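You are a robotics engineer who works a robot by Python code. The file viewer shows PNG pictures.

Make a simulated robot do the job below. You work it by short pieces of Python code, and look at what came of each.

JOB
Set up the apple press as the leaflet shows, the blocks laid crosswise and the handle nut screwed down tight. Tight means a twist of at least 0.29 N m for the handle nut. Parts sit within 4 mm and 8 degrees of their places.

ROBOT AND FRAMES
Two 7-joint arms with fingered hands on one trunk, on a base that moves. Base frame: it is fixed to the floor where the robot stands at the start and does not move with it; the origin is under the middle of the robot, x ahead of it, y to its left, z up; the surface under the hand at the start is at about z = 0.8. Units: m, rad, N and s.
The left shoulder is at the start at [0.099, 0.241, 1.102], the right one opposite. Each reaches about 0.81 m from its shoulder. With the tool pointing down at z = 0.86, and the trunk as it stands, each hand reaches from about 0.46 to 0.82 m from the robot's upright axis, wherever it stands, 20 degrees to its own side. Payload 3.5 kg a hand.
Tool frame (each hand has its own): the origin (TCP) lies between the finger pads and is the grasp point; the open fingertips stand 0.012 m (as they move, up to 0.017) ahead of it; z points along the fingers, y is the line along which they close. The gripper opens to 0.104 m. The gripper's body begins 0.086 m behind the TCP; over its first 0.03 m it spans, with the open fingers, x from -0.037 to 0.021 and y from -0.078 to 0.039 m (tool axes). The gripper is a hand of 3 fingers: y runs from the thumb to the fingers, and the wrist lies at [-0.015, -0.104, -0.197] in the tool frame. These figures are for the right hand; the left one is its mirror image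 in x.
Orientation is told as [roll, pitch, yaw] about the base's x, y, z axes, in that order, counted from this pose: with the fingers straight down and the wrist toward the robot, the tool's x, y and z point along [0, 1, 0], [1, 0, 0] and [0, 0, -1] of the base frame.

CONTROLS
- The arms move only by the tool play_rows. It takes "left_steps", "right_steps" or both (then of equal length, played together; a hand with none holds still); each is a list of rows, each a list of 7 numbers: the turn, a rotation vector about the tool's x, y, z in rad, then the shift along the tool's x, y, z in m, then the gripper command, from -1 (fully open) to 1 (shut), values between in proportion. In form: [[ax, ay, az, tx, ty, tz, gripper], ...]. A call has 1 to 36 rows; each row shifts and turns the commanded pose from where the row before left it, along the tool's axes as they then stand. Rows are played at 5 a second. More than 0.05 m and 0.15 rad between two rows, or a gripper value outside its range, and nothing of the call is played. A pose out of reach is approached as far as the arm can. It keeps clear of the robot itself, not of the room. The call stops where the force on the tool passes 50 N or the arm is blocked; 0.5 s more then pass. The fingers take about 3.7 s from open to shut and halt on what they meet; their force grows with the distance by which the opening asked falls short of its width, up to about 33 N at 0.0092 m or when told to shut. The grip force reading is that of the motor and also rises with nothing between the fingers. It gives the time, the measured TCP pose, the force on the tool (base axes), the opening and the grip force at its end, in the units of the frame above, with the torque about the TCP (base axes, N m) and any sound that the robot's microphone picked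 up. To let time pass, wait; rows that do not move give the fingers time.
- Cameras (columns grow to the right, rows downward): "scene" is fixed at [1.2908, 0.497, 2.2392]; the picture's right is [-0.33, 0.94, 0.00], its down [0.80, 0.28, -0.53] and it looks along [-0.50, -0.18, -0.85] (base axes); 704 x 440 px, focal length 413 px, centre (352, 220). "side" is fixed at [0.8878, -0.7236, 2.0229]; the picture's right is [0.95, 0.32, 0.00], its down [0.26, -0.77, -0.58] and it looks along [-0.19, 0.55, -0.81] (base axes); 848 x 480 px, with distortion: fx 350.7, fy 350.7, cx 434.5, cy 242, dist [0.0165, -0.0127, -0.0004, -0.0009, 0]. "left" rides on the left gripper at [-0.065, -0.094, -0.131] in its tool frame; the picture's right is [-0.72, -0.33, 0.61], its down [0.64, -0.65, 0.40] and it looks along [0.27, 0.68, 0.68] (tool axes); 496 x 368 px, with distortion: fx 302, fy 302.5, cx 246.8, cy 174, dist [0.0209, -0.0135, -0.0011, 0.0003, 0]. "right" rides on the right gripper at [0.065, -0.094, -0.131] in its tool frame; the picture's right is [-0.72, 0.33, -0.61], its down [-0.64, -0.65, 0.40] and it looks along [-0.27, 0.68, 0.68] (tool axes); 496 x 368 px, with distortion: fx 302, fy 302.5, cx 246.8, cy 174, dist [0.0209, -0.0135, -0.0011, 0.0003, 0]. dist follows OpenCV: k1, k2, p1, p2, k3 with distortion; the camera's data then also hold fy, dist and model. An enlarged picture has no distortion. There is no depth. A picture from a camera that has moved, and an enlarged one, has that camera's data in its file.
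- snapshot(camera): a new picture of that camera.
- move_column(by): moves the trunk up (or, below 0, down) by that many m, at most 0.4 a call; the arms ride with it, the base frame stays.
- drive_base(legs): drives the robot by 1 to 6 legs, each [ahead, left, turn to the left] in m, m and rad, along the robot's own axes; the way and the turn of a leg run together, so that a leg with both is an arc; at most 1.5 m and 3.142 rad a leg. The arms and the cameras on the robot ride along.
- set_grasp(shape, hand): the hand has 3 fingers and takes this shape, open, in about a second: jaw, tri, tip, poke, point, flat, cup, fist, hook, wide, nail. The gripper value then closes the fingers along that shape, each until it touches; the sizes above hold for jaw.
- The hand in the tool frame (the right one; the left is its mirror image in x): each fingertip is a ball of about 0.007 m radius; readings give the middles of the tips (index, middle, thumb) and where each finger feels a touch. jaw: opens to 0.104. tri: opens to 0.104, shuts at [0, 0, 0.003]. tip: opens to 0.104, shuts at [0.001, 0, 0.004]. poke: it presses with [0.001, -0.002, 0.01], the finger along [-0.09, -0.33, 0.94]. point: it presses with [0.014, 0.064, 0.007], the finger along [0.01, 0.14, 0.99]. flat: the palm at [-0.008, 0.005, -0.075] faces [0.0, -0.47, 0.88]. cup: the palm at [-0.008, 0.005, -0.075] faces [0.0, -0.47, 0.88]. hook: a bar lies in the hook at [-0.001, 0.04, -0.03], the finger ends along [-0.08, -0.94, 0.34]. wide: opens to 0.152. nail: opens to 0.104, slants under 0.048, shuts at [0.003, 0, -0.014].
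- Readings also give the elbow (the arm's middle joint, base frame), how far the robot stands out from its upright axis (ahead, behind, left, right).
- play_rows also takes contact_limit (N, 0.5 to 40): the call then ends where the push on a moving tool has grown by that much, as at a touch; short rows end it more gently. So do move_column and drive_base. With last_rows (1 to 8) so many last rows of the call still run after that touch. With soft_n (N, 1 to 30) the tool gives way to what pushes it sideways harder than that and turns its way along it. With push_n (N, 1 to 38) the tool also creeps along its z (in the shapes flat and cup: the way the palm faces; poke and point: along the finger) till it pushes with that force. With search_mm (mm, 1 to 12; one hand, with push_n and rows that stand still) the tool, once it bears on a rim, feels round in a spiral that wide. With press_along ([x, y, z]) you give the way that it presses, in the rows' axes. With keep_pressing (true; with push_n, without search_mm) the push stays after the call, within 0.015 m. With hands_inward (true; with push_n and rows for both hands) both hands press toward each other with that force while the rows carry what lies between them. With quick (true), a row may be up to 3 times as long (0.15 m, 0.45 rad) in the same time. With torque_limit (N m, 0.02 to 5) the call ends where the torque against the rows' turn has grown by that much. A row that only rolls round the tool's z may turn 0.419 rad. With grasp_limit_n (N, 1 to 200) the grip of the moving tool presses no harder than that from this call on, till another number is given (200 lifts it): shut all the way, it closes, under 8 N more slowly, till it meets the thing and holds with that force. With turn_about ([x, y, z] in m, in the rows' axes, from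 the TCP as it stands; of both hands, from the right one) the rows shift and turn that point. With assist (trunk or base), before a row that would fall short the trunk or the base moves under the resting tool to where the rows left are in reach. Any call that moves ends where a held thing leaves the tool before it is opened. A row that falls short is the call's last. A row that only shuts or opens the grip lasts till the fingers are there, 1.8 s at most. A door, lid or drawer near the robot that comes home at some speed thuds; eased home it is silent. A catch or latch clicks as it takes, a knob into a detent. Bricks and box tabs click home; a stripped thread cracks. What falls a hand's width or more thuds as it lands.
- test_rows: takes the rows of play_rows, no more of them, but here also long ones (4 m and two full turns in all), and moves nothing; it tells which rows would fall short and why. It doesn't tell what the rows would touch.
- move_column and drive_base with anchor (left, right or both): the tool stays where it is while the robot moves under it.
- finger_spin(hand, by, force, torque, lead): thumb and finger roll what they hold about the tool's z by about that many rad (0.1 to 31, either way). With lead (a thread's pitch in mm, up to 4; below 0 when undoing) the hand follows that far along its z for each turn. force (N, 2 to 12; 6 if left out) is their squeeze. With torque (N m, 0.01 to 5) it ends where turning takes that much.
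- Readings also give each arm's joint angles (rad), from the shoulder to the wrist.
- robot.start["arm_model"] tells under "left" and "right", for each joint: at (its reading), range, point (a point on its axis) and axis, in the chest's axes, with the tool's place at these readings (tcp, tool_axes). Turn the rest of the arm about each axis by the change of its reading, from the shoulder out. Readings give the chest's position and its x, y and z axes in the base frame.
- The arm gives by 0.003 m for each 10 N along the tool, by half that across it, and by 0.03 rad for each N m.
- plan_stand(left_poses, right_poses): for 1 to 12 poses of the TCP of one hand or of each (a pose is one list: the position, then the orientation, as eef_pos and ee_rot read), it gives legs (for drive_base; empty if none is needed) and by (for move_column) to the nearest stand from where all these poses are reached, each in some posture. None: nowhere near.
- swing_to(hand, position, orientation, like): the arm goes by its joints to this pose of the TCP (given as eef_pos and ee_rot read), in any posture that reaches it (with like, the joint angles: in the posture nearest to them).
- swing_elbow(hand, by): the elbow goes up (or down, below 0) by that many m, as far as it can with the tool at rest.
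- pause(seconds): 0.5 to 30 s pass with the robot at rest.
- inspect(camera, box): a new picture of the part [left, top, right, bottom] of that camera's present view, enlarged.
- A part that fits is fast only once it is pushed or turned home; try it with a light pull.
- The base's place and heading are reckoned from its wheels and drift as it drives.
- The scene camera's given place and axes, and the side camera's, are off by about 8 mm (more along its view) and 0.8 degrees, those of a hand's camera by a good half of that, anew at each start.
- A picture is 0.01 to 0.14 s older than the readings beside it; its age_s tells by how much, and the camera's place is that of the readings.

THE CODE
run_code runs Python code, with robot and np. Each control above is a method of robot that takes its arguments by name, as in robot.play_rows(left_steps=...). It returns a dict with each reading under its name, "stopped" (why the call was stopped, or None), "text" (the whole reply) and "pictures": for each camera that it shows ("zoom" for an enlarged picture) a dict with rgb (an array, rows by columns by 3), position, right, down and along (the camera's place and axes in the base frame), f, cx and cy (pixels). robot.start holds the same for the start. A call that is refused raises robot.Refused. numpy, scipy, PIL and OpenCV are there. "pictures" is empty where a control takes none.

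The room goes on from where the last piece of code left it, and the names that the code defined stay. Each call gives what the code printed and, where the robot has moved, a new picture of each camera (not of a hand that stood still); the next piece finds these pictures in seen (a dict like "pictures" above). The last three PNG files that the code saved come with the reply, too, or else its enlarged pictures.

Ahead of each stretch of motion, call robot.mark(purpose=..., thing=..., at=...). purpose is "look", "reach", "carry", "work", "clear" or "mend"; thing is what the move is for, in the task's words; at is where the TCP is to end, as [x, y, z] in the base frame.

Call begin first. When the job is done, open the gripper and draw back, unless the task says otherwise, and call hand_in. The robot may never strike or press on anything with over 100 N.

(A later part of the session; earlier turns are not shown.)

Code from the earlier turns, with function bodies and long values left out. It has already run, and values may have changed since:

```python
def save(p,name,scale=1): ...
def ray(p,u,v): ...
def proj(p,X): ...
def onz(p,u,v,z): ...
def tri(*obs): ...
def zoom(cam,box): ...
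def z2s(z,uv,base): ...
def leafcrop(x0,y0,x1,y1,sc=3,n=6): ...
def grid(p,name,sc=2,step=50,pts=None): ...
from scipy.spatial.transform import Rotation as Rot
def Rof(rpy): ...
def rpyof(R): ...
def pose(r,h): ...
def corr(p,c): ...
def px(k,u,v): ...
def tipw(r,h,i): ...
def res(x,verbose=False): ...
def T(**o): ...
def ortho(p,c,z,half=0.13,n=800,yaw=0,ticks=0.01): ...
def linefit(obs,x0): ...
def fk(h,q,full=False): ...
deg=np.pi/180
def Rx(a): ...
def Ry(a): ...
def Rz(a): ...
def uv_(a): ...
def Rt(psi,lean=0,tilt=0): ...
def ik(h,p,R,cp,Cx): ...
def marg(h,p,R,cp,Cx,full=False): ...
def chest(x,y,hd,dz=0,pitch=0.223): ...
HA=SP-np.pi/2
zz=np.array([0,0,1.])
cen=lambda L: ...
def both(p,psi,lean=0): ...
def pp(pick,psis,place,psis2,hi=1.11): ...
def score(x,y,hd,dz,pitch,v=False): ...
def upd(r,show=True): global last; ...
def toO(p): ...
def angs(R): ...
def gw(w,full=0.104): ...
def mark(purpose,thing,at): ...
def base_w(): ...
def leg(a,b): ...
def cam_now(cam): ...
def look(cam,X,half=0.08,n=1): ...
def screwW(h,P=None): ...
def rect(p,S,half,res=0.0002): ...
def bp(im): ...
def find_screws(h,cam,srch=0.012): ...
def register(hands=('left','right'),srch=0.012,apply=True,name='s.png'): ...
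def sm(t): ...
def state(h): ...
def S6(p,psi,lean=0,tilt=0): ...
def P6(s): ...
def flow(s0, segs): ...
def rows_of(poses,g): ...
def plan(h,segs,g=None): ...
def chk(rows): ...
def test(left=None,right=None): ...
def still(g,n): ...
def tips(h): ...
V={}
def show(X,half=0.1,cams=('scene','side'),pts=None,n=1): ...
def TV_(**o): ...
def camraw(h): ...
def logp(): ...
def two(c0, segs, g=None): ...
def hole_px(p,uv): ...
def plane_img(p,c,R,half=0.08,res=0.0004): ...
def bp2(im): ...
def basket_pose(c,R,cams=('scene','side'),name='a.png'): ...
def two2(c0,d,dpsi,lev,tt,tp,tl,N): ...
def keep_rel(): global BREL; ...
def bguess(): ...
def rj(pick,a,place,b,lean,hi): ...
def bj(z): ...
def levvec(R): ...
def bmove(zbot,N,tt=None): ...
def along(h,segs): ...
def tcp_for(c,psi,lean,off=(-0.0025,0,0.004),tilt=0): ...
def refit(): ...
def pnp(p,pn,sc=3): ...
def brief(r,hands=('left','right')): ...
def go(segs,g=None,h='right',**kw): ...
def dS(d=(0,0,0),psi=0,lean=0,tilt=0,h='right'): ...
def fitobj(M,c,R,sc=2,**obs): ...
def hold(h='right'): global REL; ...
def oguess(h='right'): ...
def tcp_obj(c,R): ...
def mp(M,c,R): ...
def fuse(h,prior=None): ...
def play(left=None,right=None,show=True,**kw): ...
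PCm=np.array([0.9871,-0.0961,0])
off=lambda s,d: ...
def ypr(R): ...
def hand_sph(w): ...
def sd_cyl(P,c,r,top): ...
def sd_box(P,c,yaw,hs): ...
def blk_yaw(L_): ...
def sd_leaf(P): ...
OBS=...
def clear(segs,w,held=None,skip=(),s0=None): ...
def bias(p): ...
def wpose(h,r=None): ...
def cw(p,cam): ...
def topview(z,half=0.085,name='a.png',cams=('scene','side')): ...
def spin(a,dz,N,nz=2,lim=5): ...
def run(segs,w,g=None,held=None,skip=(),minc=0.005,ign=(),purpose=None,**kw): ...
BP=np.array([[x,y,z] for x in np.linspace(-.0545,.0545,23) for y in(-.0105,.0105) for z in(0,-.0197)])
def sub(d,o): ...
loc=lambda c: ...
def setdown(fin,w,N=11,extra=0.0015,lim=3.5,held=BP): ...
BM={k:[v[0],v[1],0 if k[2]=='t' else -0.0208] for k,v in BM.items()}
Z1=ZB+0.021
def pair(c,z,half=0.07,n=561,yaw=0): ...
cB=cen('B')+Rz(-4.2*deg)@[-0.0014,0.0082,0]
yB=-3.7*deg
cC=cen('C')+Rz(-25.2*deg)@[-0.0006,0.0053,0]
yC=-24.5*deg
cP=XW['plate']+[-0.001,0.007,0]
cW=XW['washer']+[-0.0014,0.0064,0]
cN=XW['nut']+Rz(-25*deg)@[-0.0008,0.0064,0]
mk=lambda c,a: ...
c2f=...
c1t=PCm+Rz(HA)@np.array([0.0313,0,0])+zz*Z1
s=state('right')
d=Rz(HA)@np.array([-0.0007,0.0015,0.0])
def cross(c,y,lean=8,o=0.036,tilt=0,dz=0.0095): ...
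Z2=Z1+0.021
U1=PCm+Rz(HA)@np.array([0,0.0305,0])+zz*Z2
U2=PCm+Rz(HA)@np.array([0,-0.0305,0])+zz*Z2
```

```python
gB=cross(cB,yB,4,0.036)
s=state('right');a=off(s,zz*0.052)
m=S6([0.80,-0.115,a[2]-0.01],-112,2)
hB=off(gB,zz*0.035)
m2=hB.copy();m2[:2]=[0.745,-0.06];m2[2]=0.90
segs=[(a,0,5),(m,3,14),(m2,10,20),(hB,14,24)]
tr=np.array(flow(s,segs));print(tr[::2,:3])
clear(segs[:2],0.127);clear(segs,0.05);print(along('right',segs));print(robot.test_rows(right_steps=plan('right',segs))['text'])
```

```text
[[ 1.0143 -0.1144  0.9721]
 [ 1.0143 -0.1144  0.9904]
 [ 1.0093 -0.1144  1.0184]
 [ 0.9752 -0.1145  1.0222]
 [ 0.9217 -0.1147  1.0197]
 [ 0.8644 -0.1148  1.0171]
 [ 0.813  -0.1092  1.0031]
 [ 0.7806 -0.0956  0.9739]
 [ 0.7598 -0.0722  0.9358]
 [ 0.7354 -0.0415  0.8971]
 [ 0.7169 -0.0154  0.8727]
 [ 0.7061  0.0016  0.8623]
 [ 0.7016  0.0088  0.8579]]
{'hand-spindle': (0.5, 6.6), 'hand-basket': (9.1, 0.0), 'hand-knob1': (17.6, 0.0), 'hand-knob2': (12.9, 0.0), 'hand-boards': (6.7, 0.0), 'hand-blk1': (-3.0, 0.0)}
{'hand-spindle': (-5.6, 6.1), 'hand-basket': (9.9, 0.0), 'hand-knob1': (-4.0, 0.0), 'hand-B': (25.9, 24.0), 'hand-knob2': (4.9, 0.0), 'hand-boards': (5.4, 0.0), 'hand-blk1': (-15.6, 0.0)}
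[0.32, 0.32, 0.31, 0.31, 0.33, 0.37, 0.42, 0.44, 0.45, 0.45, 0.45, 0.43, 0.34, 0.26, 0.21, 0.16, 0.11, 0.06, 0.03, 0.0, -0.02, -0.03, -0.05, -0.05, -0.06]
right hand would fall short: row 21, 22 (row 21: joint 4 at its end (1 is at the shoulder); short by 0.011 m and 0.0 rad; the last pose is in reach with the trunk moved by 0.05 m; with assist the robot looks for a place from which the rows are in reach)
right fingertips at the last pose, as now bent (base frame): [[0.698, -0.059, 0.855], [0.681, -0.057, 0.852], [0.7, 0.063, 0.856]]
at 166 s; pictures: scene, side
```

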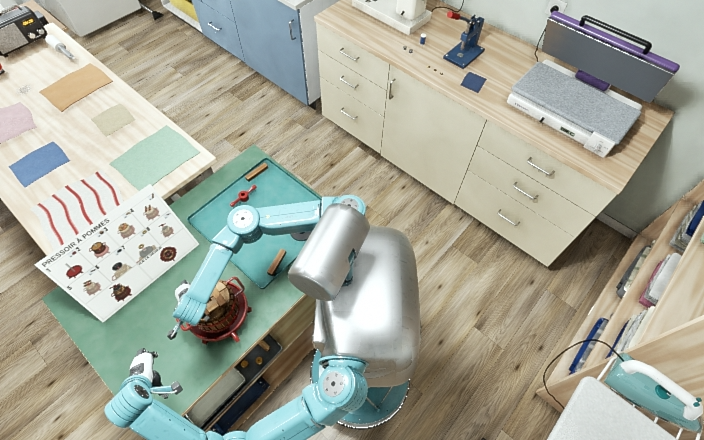

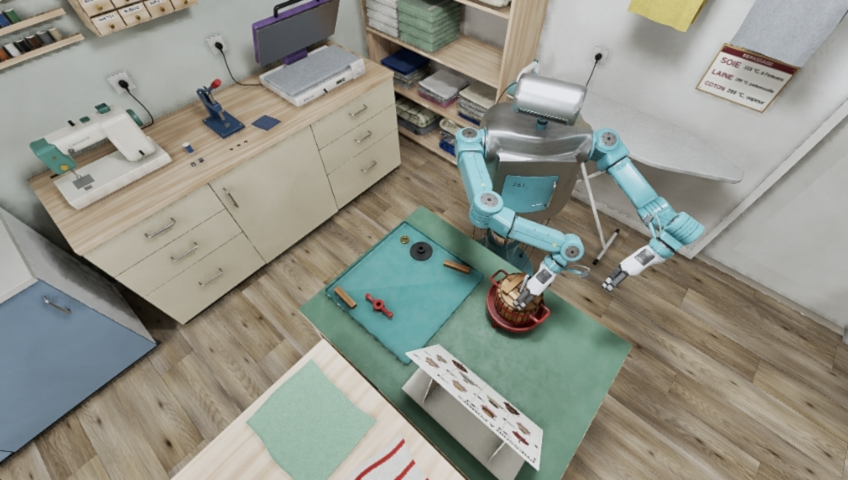

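```python
P_={'B':gB,'Bh':off(gB,zz*0.04),'C':cross(cC,yC,4),'U1':cross(U1,HA,4),'U2':cross(U2,HA,4)}
for ps in(-90,-120,-150):
    P_['P%d'%ps]=S6(cP,ps,0);P_['Ph%d'%ps]=S6(cP+zz*0.04,ps,0);P_['W%d'%ps]=S6(cW,ps,0);P_['Wh%d'%ps]=S6(cW+zz*0.04,ps,0)
P_['N']=S6(cN-zz*0.008,-111,0)
for ps in(0,-30,-60,-90,-120,-150,-180,-210,-240): P_['S%d'%ps]=S6(PCm+zz*1.08,ps,0)
for ps in(0,-30,-60,-90,-120,-150,-180,-210,-240): P_['T%d'%ps]=S6(PCm+zz*1.05,ps,0)
bw=base_w();print(bw)
for k,s_ in P_.items():
    print(k,[round(float(marg('right',*P6(s_),*chest(*bw,dz,max(0.223-0.95*dz,0)))),2) for dz in(0.1,0.13,0.15,0.18,0.2,0.23)])
```

```text
[ 0.8799  0.4145 -1.2478]
B [0.04, 0.16, 0.24, 0.36, 0.45, 0.58]
Bh [-0.07, 0.04, 0.11, 0.23, 0.31, 0.44]
C [0.3, 0.11, -0.04, -0.37, -0.5, -0.7]
U1 [0.45, 0.46, 0.46, 0.48, 0.47, 0.48]
U2 [0.47, 0.5, 0.48, 0.52, 0.5, 0.55]
P-90 [0.05, 0.15, 0.22, 0.34, 0.42, 0.54]
Ph-90 [-0.04, 0.05, 0.11, 0.21, 0.29, 0.4]
W-90 [0.24, 0.33, 0.4, 0.48, 0.5, 0.67]
Wh-90 [0.15, 0.23, 0.28, 0.38, 0.44, 0.5]
P-120 [-0.01, 0.1, 0.18, 0.29, 0.38, 0.51]
Ph-120 [-0.11, -0.01, 0.06, 0.17, 0.24, 0.36]
W-120 [0.12, 0.22, 0.29, 0.4, 0.48, 0.6]
Wh-120 [0.02, 0.1, 0.17, 0.27, 0.34, 0.46]
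P-150 [0.05, 0.16, 0.23, 0.35, 0.44, 0.52]
Ph-150 [-0.05, 0.05, 0.12, 0.23, 0.31, 0.42]
W-150 [0.1, 0.2, 0.28, 0.4, 0.48, 0.61]
Wh-150 [-0.01, 0.09, 0.16, 0.27, 0.34, 0.46]
N [1.12, 0.92, 0.75, 0.49, 0.31, 0.03]
S0 [0.91, 0.95, 0.97, 0.94, 0.93, 0.86]
S-30 [0.7, 0.73, 0.75, 0.8, 0.84, 0.9]
S-60 [0.63, 0.65, 0.67, 0.72, 0.75, 0.79]
S-90 [0.46, 0.54, 0.58, 0.62, 0.62, 0.64]
S-120 [0.37, 0.46, 0.45, 0.45, 0.45, 0.45]
S-150 [0.27, 0.27, 0.28, 0.27, 0.27, 0.26]
S-180 [0.1, 0.11, 0.1, 0.05, -0.03, -0.29]
S-210 [-0.23, -0.3, -0.35, -0.44, -0.51, -0.62]
S-240 [-0.34, -0.4, -0.46, -0.55, -0.62, -0.74]
T0 [0.89, 0.94, 0.97, 0.94, 0.92, 0.83]
T-30 [0.68, 0.72, 0.75, 0.81, 0.85, 0.93]
T-60 [0.61, 0.64, 0.67, 0.72, 0.77, 0.78]
T-90 [0.5, 0.57, 0.6, 0.62, 0.62, 0.64]
T-120 [0.41, 0.45, 0.46, 0.46, 0.44, 0.45]
T-150 [0.29, 0.29, 0.29, 0.28, 0.28, 0.26]
T-180 [0.14, 0.13, 0.12, 0.04, -0.05, -0.32]
T-210 [-0.21, -0.28, -0.34, -0.45, -0.53, -0.66]
T-240 [-0.31, -0.39, -0.45, -0.56, -0.64, -0.77]
at 166 s; pictures: none, as the robot has not moved
```

```python
gC=cross(cC,yC,4,0.036);hC=off(gC,zz*0.03)
s=state('right');a=off(s,zz*0.062)
m1=S6([0.925,-0.07,a[2]],-119,0)
m2=hC.copy();m2[2]=0.96
segs=[(a,0,6),(m1,3,10),(m2,6,28),(hC,20,31)]
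c_=clear(segs,0.127);
tr=np.array(flow(s,segs));print(tr[8:14,:3])
g=[gw(0.127,0.152)]*11+[gw(0.044,0.152)]*20
Rr=plan('right',segs,g);print(chk(Rr),min(along('right',segs)),robot.test_rows(right_steps=Rr)['text'])
if c_['hand-spindle']>0.009 and chk(Rr)[2]<0.05:
    mark('clear','lower block',a[:3])
    r=play(right=still(gw(0.127,0.152),1))
    if r['right_grip_width']>0.122:
        r=run(segs,0.127,g=g,minc=0.004,ign=('hand-blk1','hand-tray'),purpose=('reach','upper block',gC[:3]))
        topview(Z1,name='a.png')
        for cam,nm in(('side','b.png'),('right','c.png')):
            V[cam]=look(cam,cC,0.08,2);grid(V[cam],nm,2,pts=np.vstack([mp(BM,cC,Rz(yC)),tips('right')]))
        register(('right',),apply=False,name=None)
```

```text
{'hand-spindle': (11.7, 0.0), 'hand-basket': (9.1, 0.0), 'hand-knob1': (17.6, 0.0), 'hand-knob2': (12.9, 0.0), 'hand-boards': (6.7, 0.0), 'hand-blk1': (-3.0, 0.0)}
[[ 0.9292 -0.083   1.0323]
 [ 0.9005 -0.0815  1.0303]
 [ 0.8743 -0.0855  1.0276]
 [ 0.8486 -0.0934  1.0243]
 [ 0.8188 -0.1025  1.0205]
 [ 0.7859 -0.1126  1.0163]]
(31, np.float64(0.031), np.float64(0.0417)) 0.31 every row is in reach
right fingertips at the last pose, as now bent (base frame): [[0.318, -0.313, 0.85], [0.303, -0.305, 0.847], [0.364, -0.199, 0.852]]
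t 167.1 stopped: None {'left_mean force': [-0.15, 0.34, -0.18], 'right_mean force': [0.14, -0.32, 0.78]}
  right [ 1.0146 -0.1144  0.971 ] [-119.97   -7.85   -1.33] F [-0.3, 0.1, 0.2] T [-0.02, 0.04, -0.01] w 0.1266 gf 0.1 q [ 1.68 -0.04 -1.71  1.2   1.08 -1.87  1.99] tips [[0.0054, 0.0703, -0.0046], [-0.0111, 0.0701, -0.0021], [-0.0002, -0.0712, -0.005]]
{'hand-spindle': (11.3, 0.0), 'hand-basket': (7.9, 0.0), 'hand-knob1': (17.5, 0.0), 'hand-knob2': (12.4, 0.0), 'hand-boards': (5.7, 0.0), 'hand-blk1': (-3.3, 0.0)}
margin 0.31 (31, np.float64(0.031), np.float64(0.0417))
t 173.6 stopped: None {}
  right [ 0.3476 -0.2469  0.8536] [-114.75    3.72   -0.06] F [-0.3, -0.3, -0.2] T [0.02, 0.0, -0.02] w 0.0442 gf 0.0 q [ 1.58  1.33 -2.13  0.94  1.72 -0.4   0.5 ] tips [[0.0059, 0.0299, 0.0044], [-0.0114, 0.0295, 0.0038], [0.0, -0.0304, 0.0036]]
right {'side': 2} seen minus reckoned (mm) [-0.5  1.6  1.8]
at 174 s; pictures: scene, right, side, a.png, b.png, c.png
```

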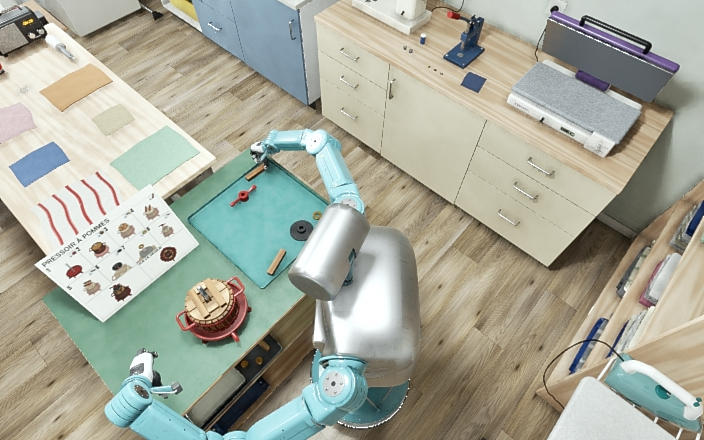

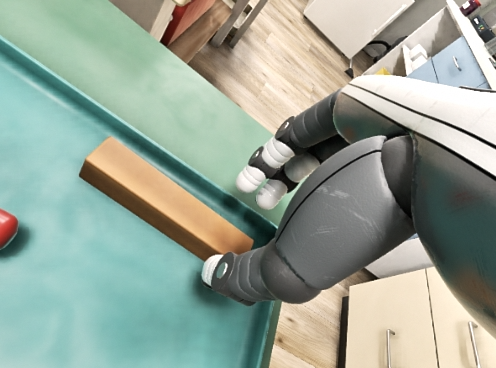

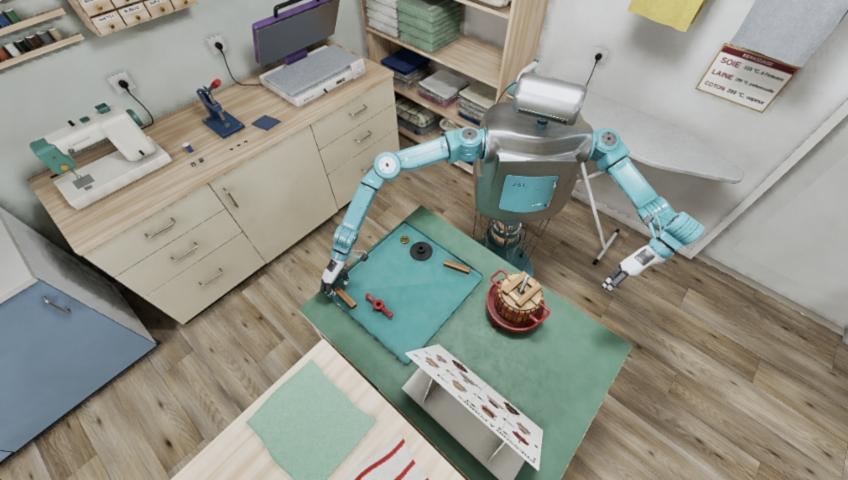

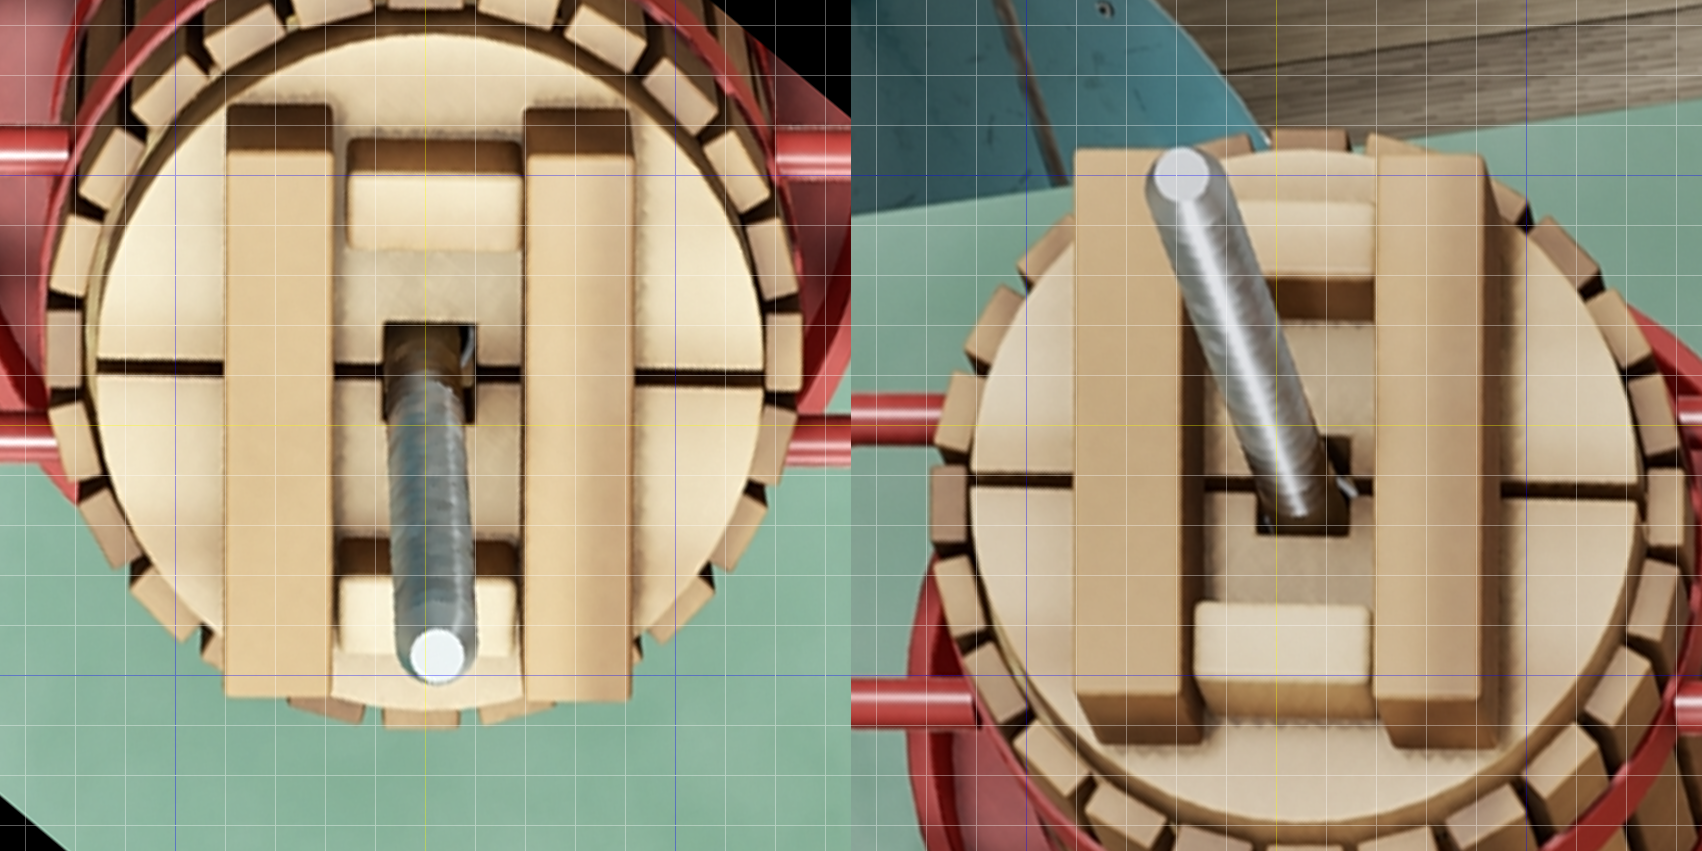

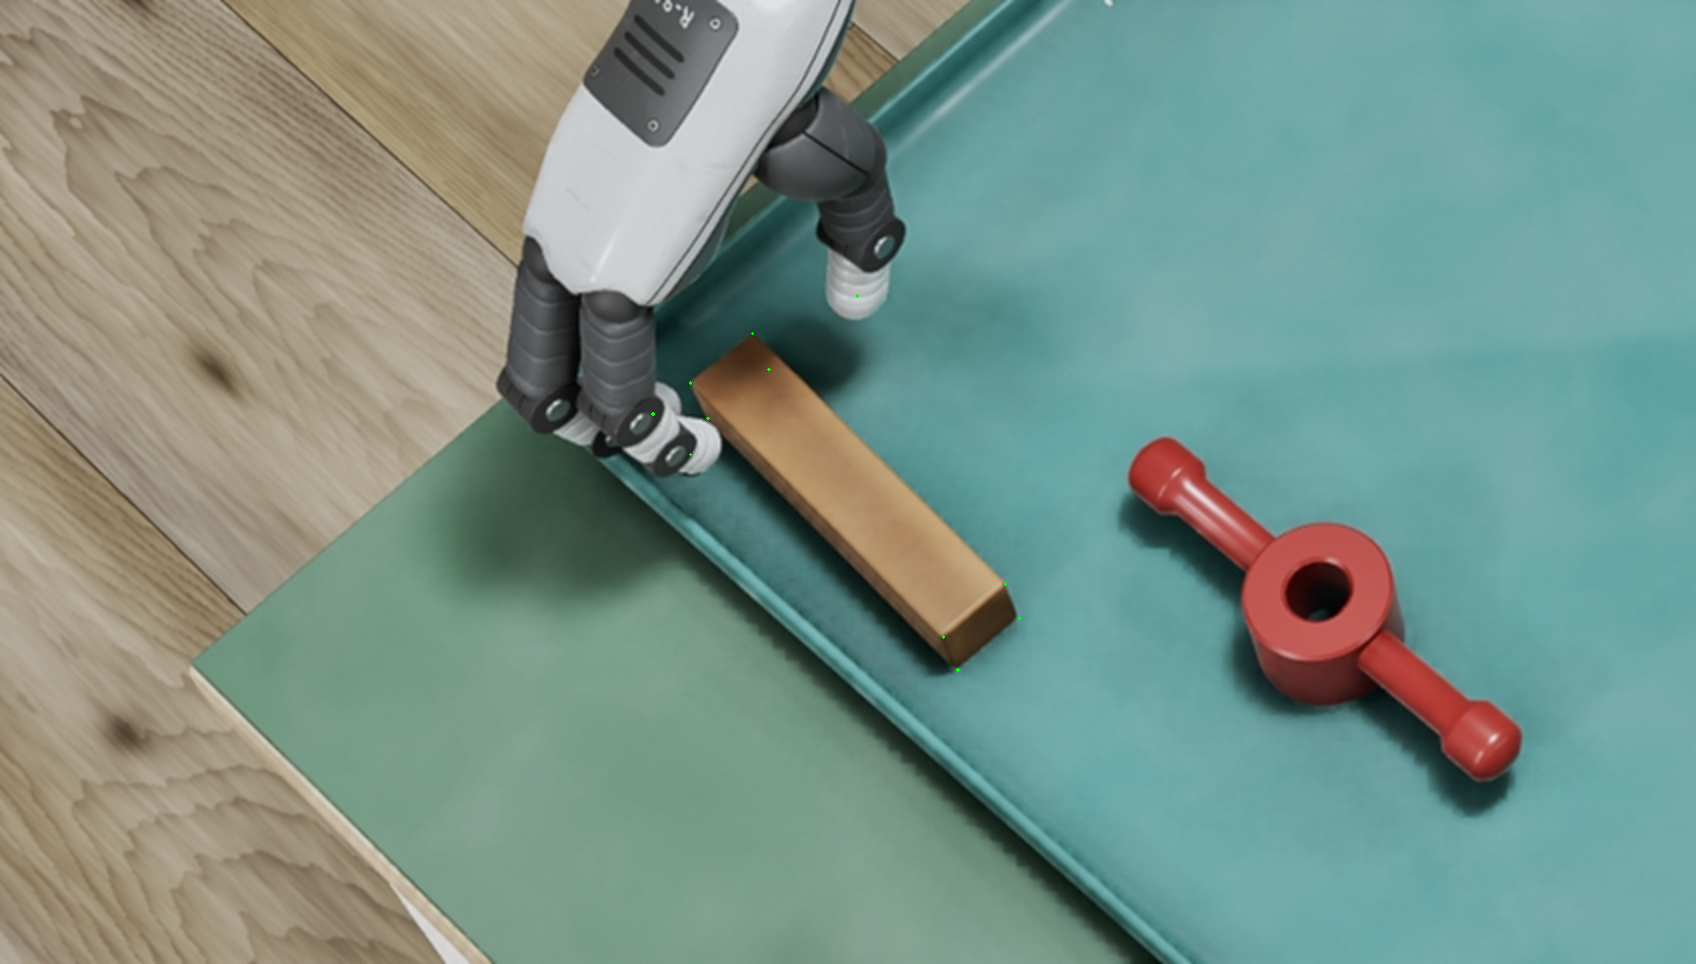

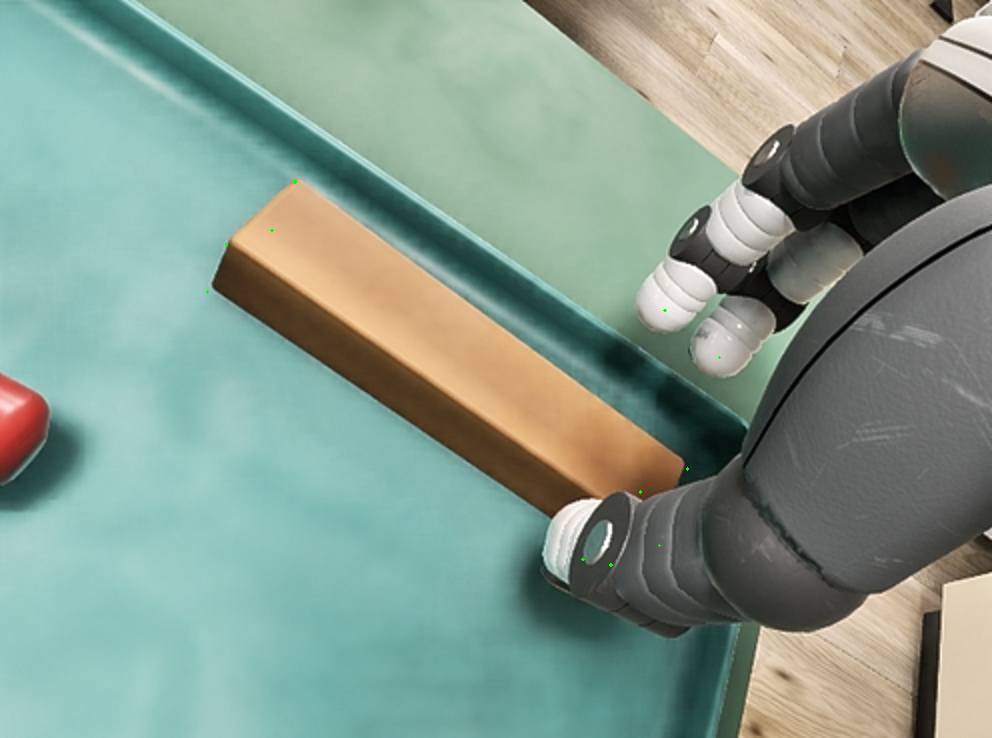

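```python
t_=off(gC,np.array([0,-0.0008,0.0]))
segs=[(off(t_,zz*0.016),0,4),(t_,2,7)]
r=run(segs,0.04,g=gw(0.038,0.152),minc=0.002,contact_limit=4)
if r and r['stopped'] is None:
    r=play(right=still(1,1),grasp_limit_n=16)
    print((tips('right')-cC)@Rz(yC))
for cam,nm in(('scene','a.png'),('side','b.png'),('right','c.png')):
    V[cam]=look(cam,cC,0.08,2);grid(V[cam],nm,2,pts=np.vstack([mp(BM,cC,Rz(yC)),tips('right')]))
```

```text
{'hand-tray': (2.5, 7.0), 'hand-C': (8.3, 4.5)}
margin 0.3 (7, np.float64(0.002), np.float64(0.0069))
t 175.4 stopped: None {'right_touch': [None, [-0.0116, 0.0337, 0.0067], None]}
  right [ 0.3432 -0.2498  0.8248] [-114.11    3.78   -0.17] F [-0.9, 0.2, 1.6] T [-0.04, 0.03, -0.03] w 0.0379 gf 0.2 q [ 1.4   1.25 -2.04  0.79  1.96 -0.34  0.29] tips [[0.0057, 0.0263, 0.0045], [-0.0109, 0.0257, 0.0041], [0.0002, -0.0277, 0.002]]
t 176.8 stopped: None {'left_mean force': [0.02, 0.16, -0.21], 'right_mean force': [-0.02, 0.05, 0.49], 'right_touch': [[0.006, 0.0105, 0.004], [-0.0109, 0.0098, 0.003], [-0.0001, -0.0125, 0.0031]]}
  right [ 0.3437 -0.2496  0.8242] [-114.19    4.24    0.23] F [-0.2, -0.4, -0.7] T [-0.03, 0.0, -0.03] w 0.0185 gf 15.6 q [ 1.38  1.24 -2.02  0.78  1.98 -0.35  0.26] tips [[0.0066, 0.0152, 0.0037], [-0.0109, 0.0149, 0.0031], [-0.0005, -0.0168, 0.0029]]
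[[-0.0261 -0.0163 -0.0073]
 [-0.0436 -0.0161 -0.008 ]
 [-0.0335  0.0156 -0.0069]]
at 177 s; pictures: scene, right, side, a.png, b.png, c.png
```

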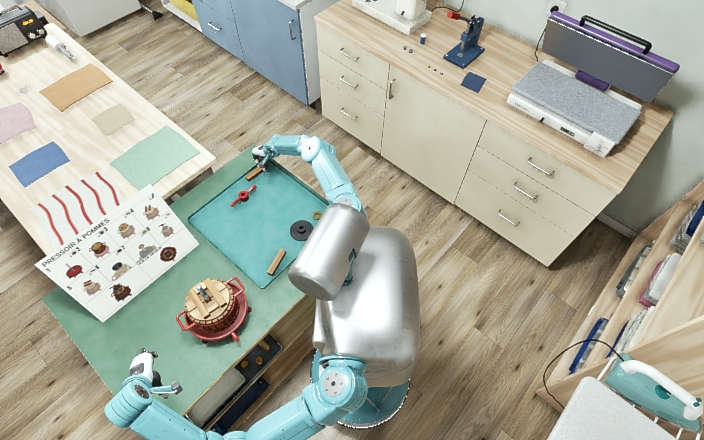

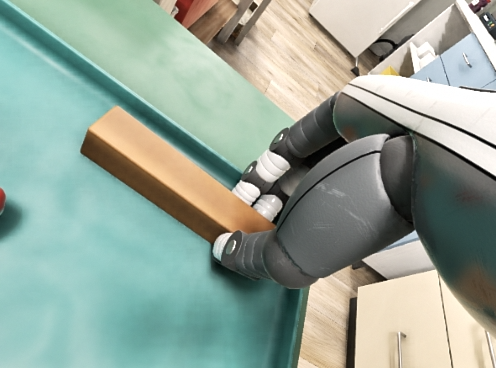

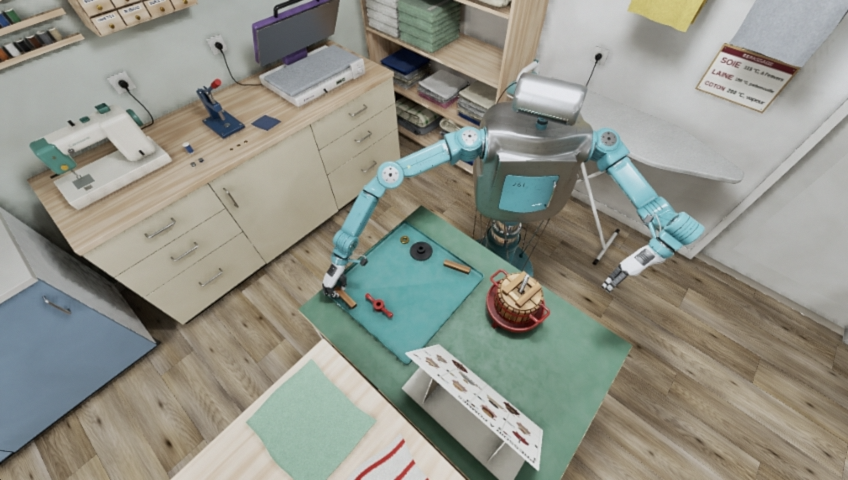

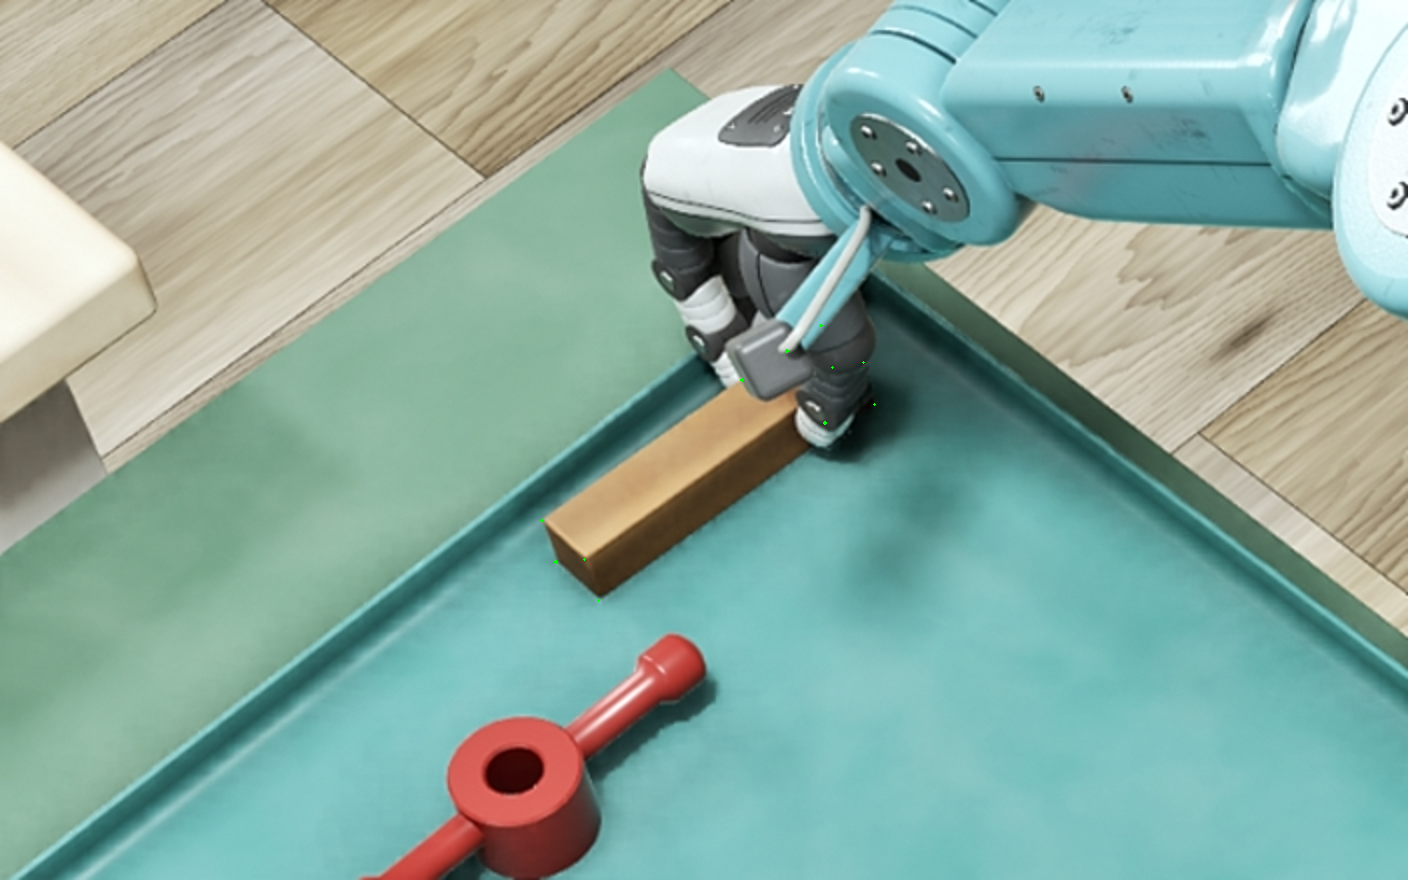

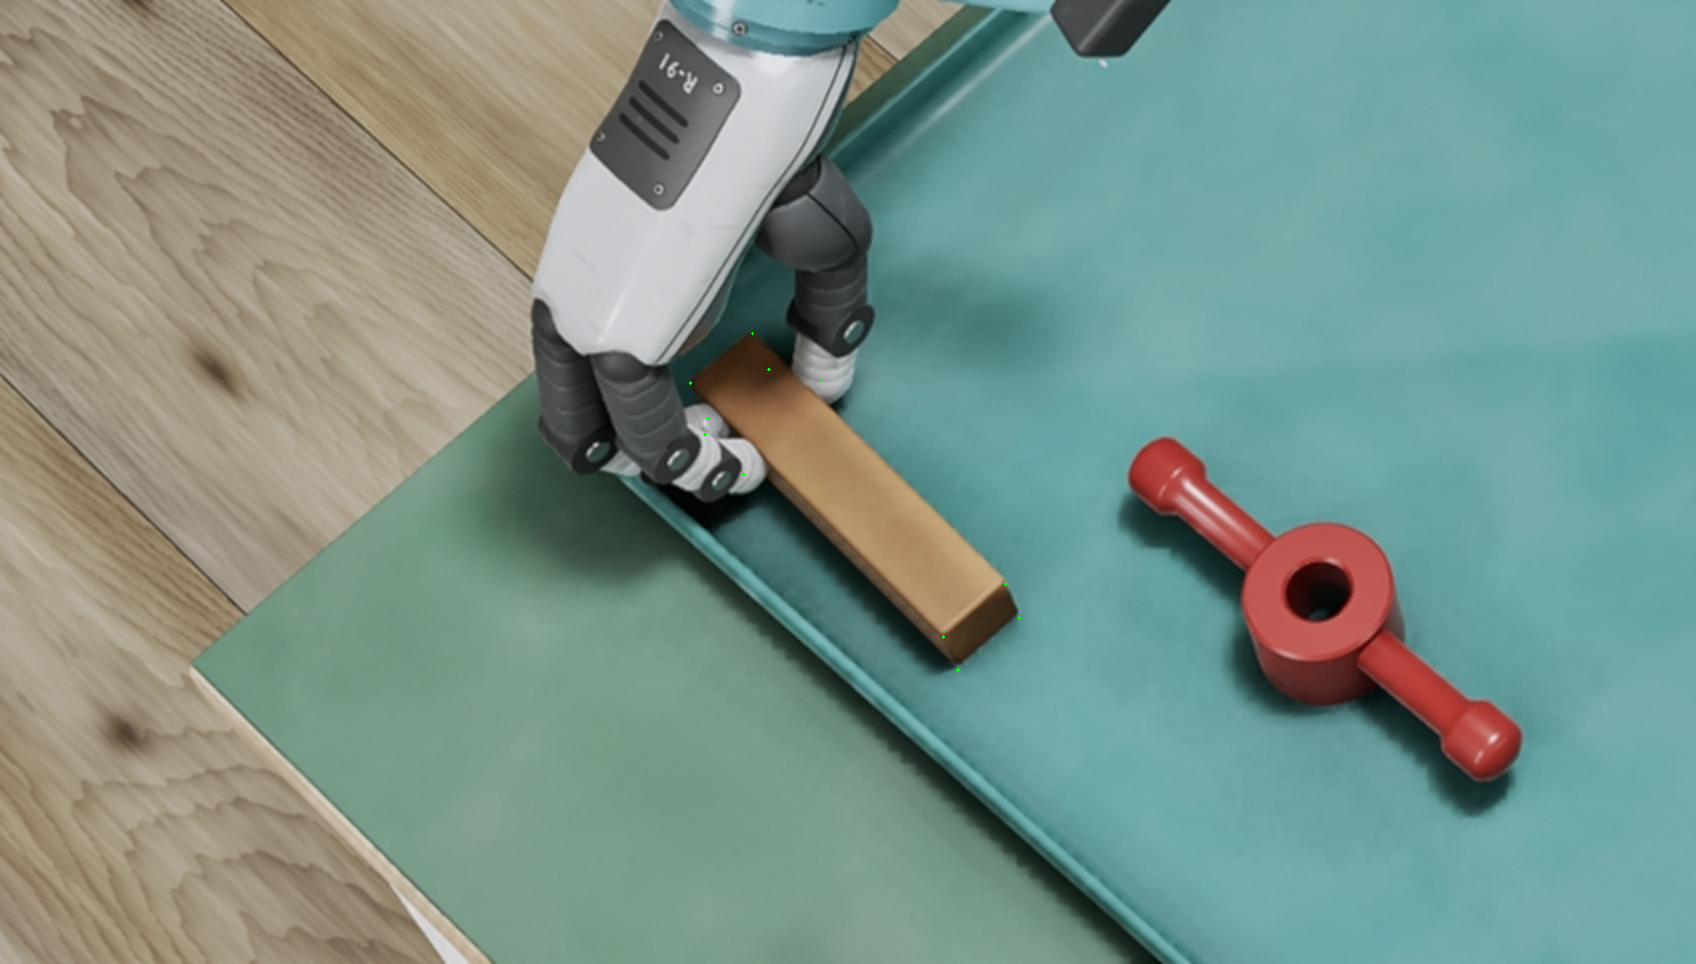

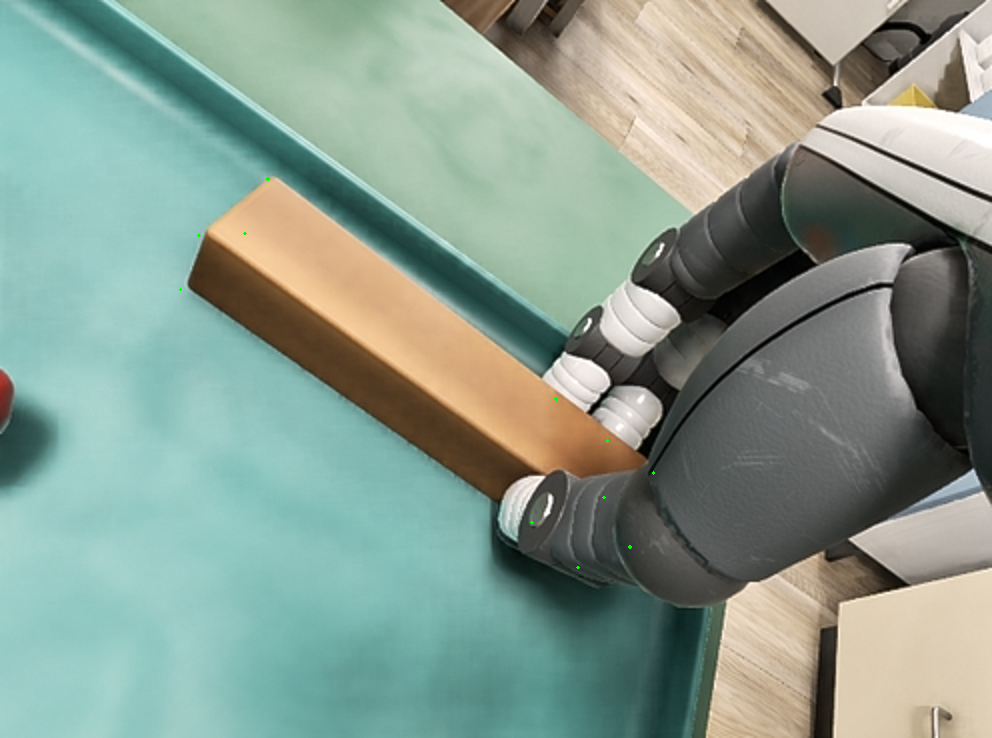

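```python
oc=cC.copy();oR=Rz(yC+0.3*deg);hold();OBS.pop('C',None)
RU=Rz(HA)
fin=tcp_obj(U1,RU);print(fin[:3],fin[3:]/deg)
s=state('right');up=s.copy();up[2]=1.095
hov=off(fin,zz*0.022+Rz(HA)@np.array([-0.002,0.003,0]))
h2=off(hov,Rz(HA)@np.array([-0.004,0.004,0]));h2[2]=1.095
segs=[(up,0,17),(h2,3,26),(hov,23,32)]
r=run(segs,0.0185,held=BP,minc=0.008,ign=('hand-tray','obj-tray'),purpose=('carry','upper block',fin[:3]))
c,R=oguess();print(loc(c),Rot.from_matrix(R).as_euler('ZYX')/deg);show(c,0.07,('scene','side','left'),pts=mp(BM,c,R),n=2)
for cam in('scene','side','left'): print(cam,{k:(proj(V[cam],c+R@BM[k])[0]*2+.5).round(0).tolist() for k in BM})
```

```text
[ 0.973  -0.0541  0.9934] [-119.6942    4.2399    0.2298]
{'hand-spindle': (11.8, 32.0), 'obj-spindle': (15.1, 32.0), 'hand-tray': (3.7, 0.0), 'obj-tray': (-1.2, 0.0), 'obj-nut': (28.1, 3.7), 'obj-knob2': (29.1, 32.0), 'obj-blk1': (22.2, 32.0), 'hand-blk2': (27.6, 32.0), 'obj-blk2': (22.2, 32.0)}
margin 0.28 (32, np.float64(0.006), np.float64(0.0457))
t 183.6 stopped: None {'right_touch': [[0.0062, 0.0098, 0.0045], [-0.0112, 0.0103, 0.0035], [-0.0002, -0.0118, 0.0034]]}
  right [ 0.9698 -0.0518  1.0123] [-119.56    4.24    0.  ] F [-0.3, 0.3, -1.2] T [-0.01, 0.02, 0.0] w 0.0181 gf 15.6 q [ 2.02  0.18 -1.92  1.85  1.36 -1.68  2.5 ] tips [[0.0066, 0.0152, 0.0037], [-0.0109, 0.0149, 0.0031], [-0.0005, -0.0168, 0.0029]]
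[-0.0039  0.031   1.0163] [-29.5858  -0.0001  -0.2292]
scene {'flt': [509.0, 629.0], 'flb': [538.0, 660.0], 'frt': [461.0, 558.0], 'frb': [491.0, 590.0], 'rlt': [944.0, 326.0], 'rlb': [967.0, 361.0], 'rrt': [895.0, 259.0], 'rrb': [919.0, 294.0]}
side {'flt': [1061.0, 609.0], 'flb': [1037.0, 652.0], 'frt': [1004.0, 662.0], 'frb': [981.0, 704.0], 'rlt': [702.0, 310.0], 'rlb': [684.0, 355.0], 'rrt': [644.0, 359.0], 'rrb': [628.0, 404.0]}
left {'flt': [332.0, 300.0], 'flb': [374.0, 371.0], 'frt': [261.0, 273.0], 'frb': [304.0, 342.0], 'rlt': [756.0, -184.0], 'rlb': [780.0, -87.0], 'rrt': [660.0, -188.0], 'rrb': [688.0, -96.0]}
at 184 s; pictures: scene, right, side, a.png, b.png, c.png
```

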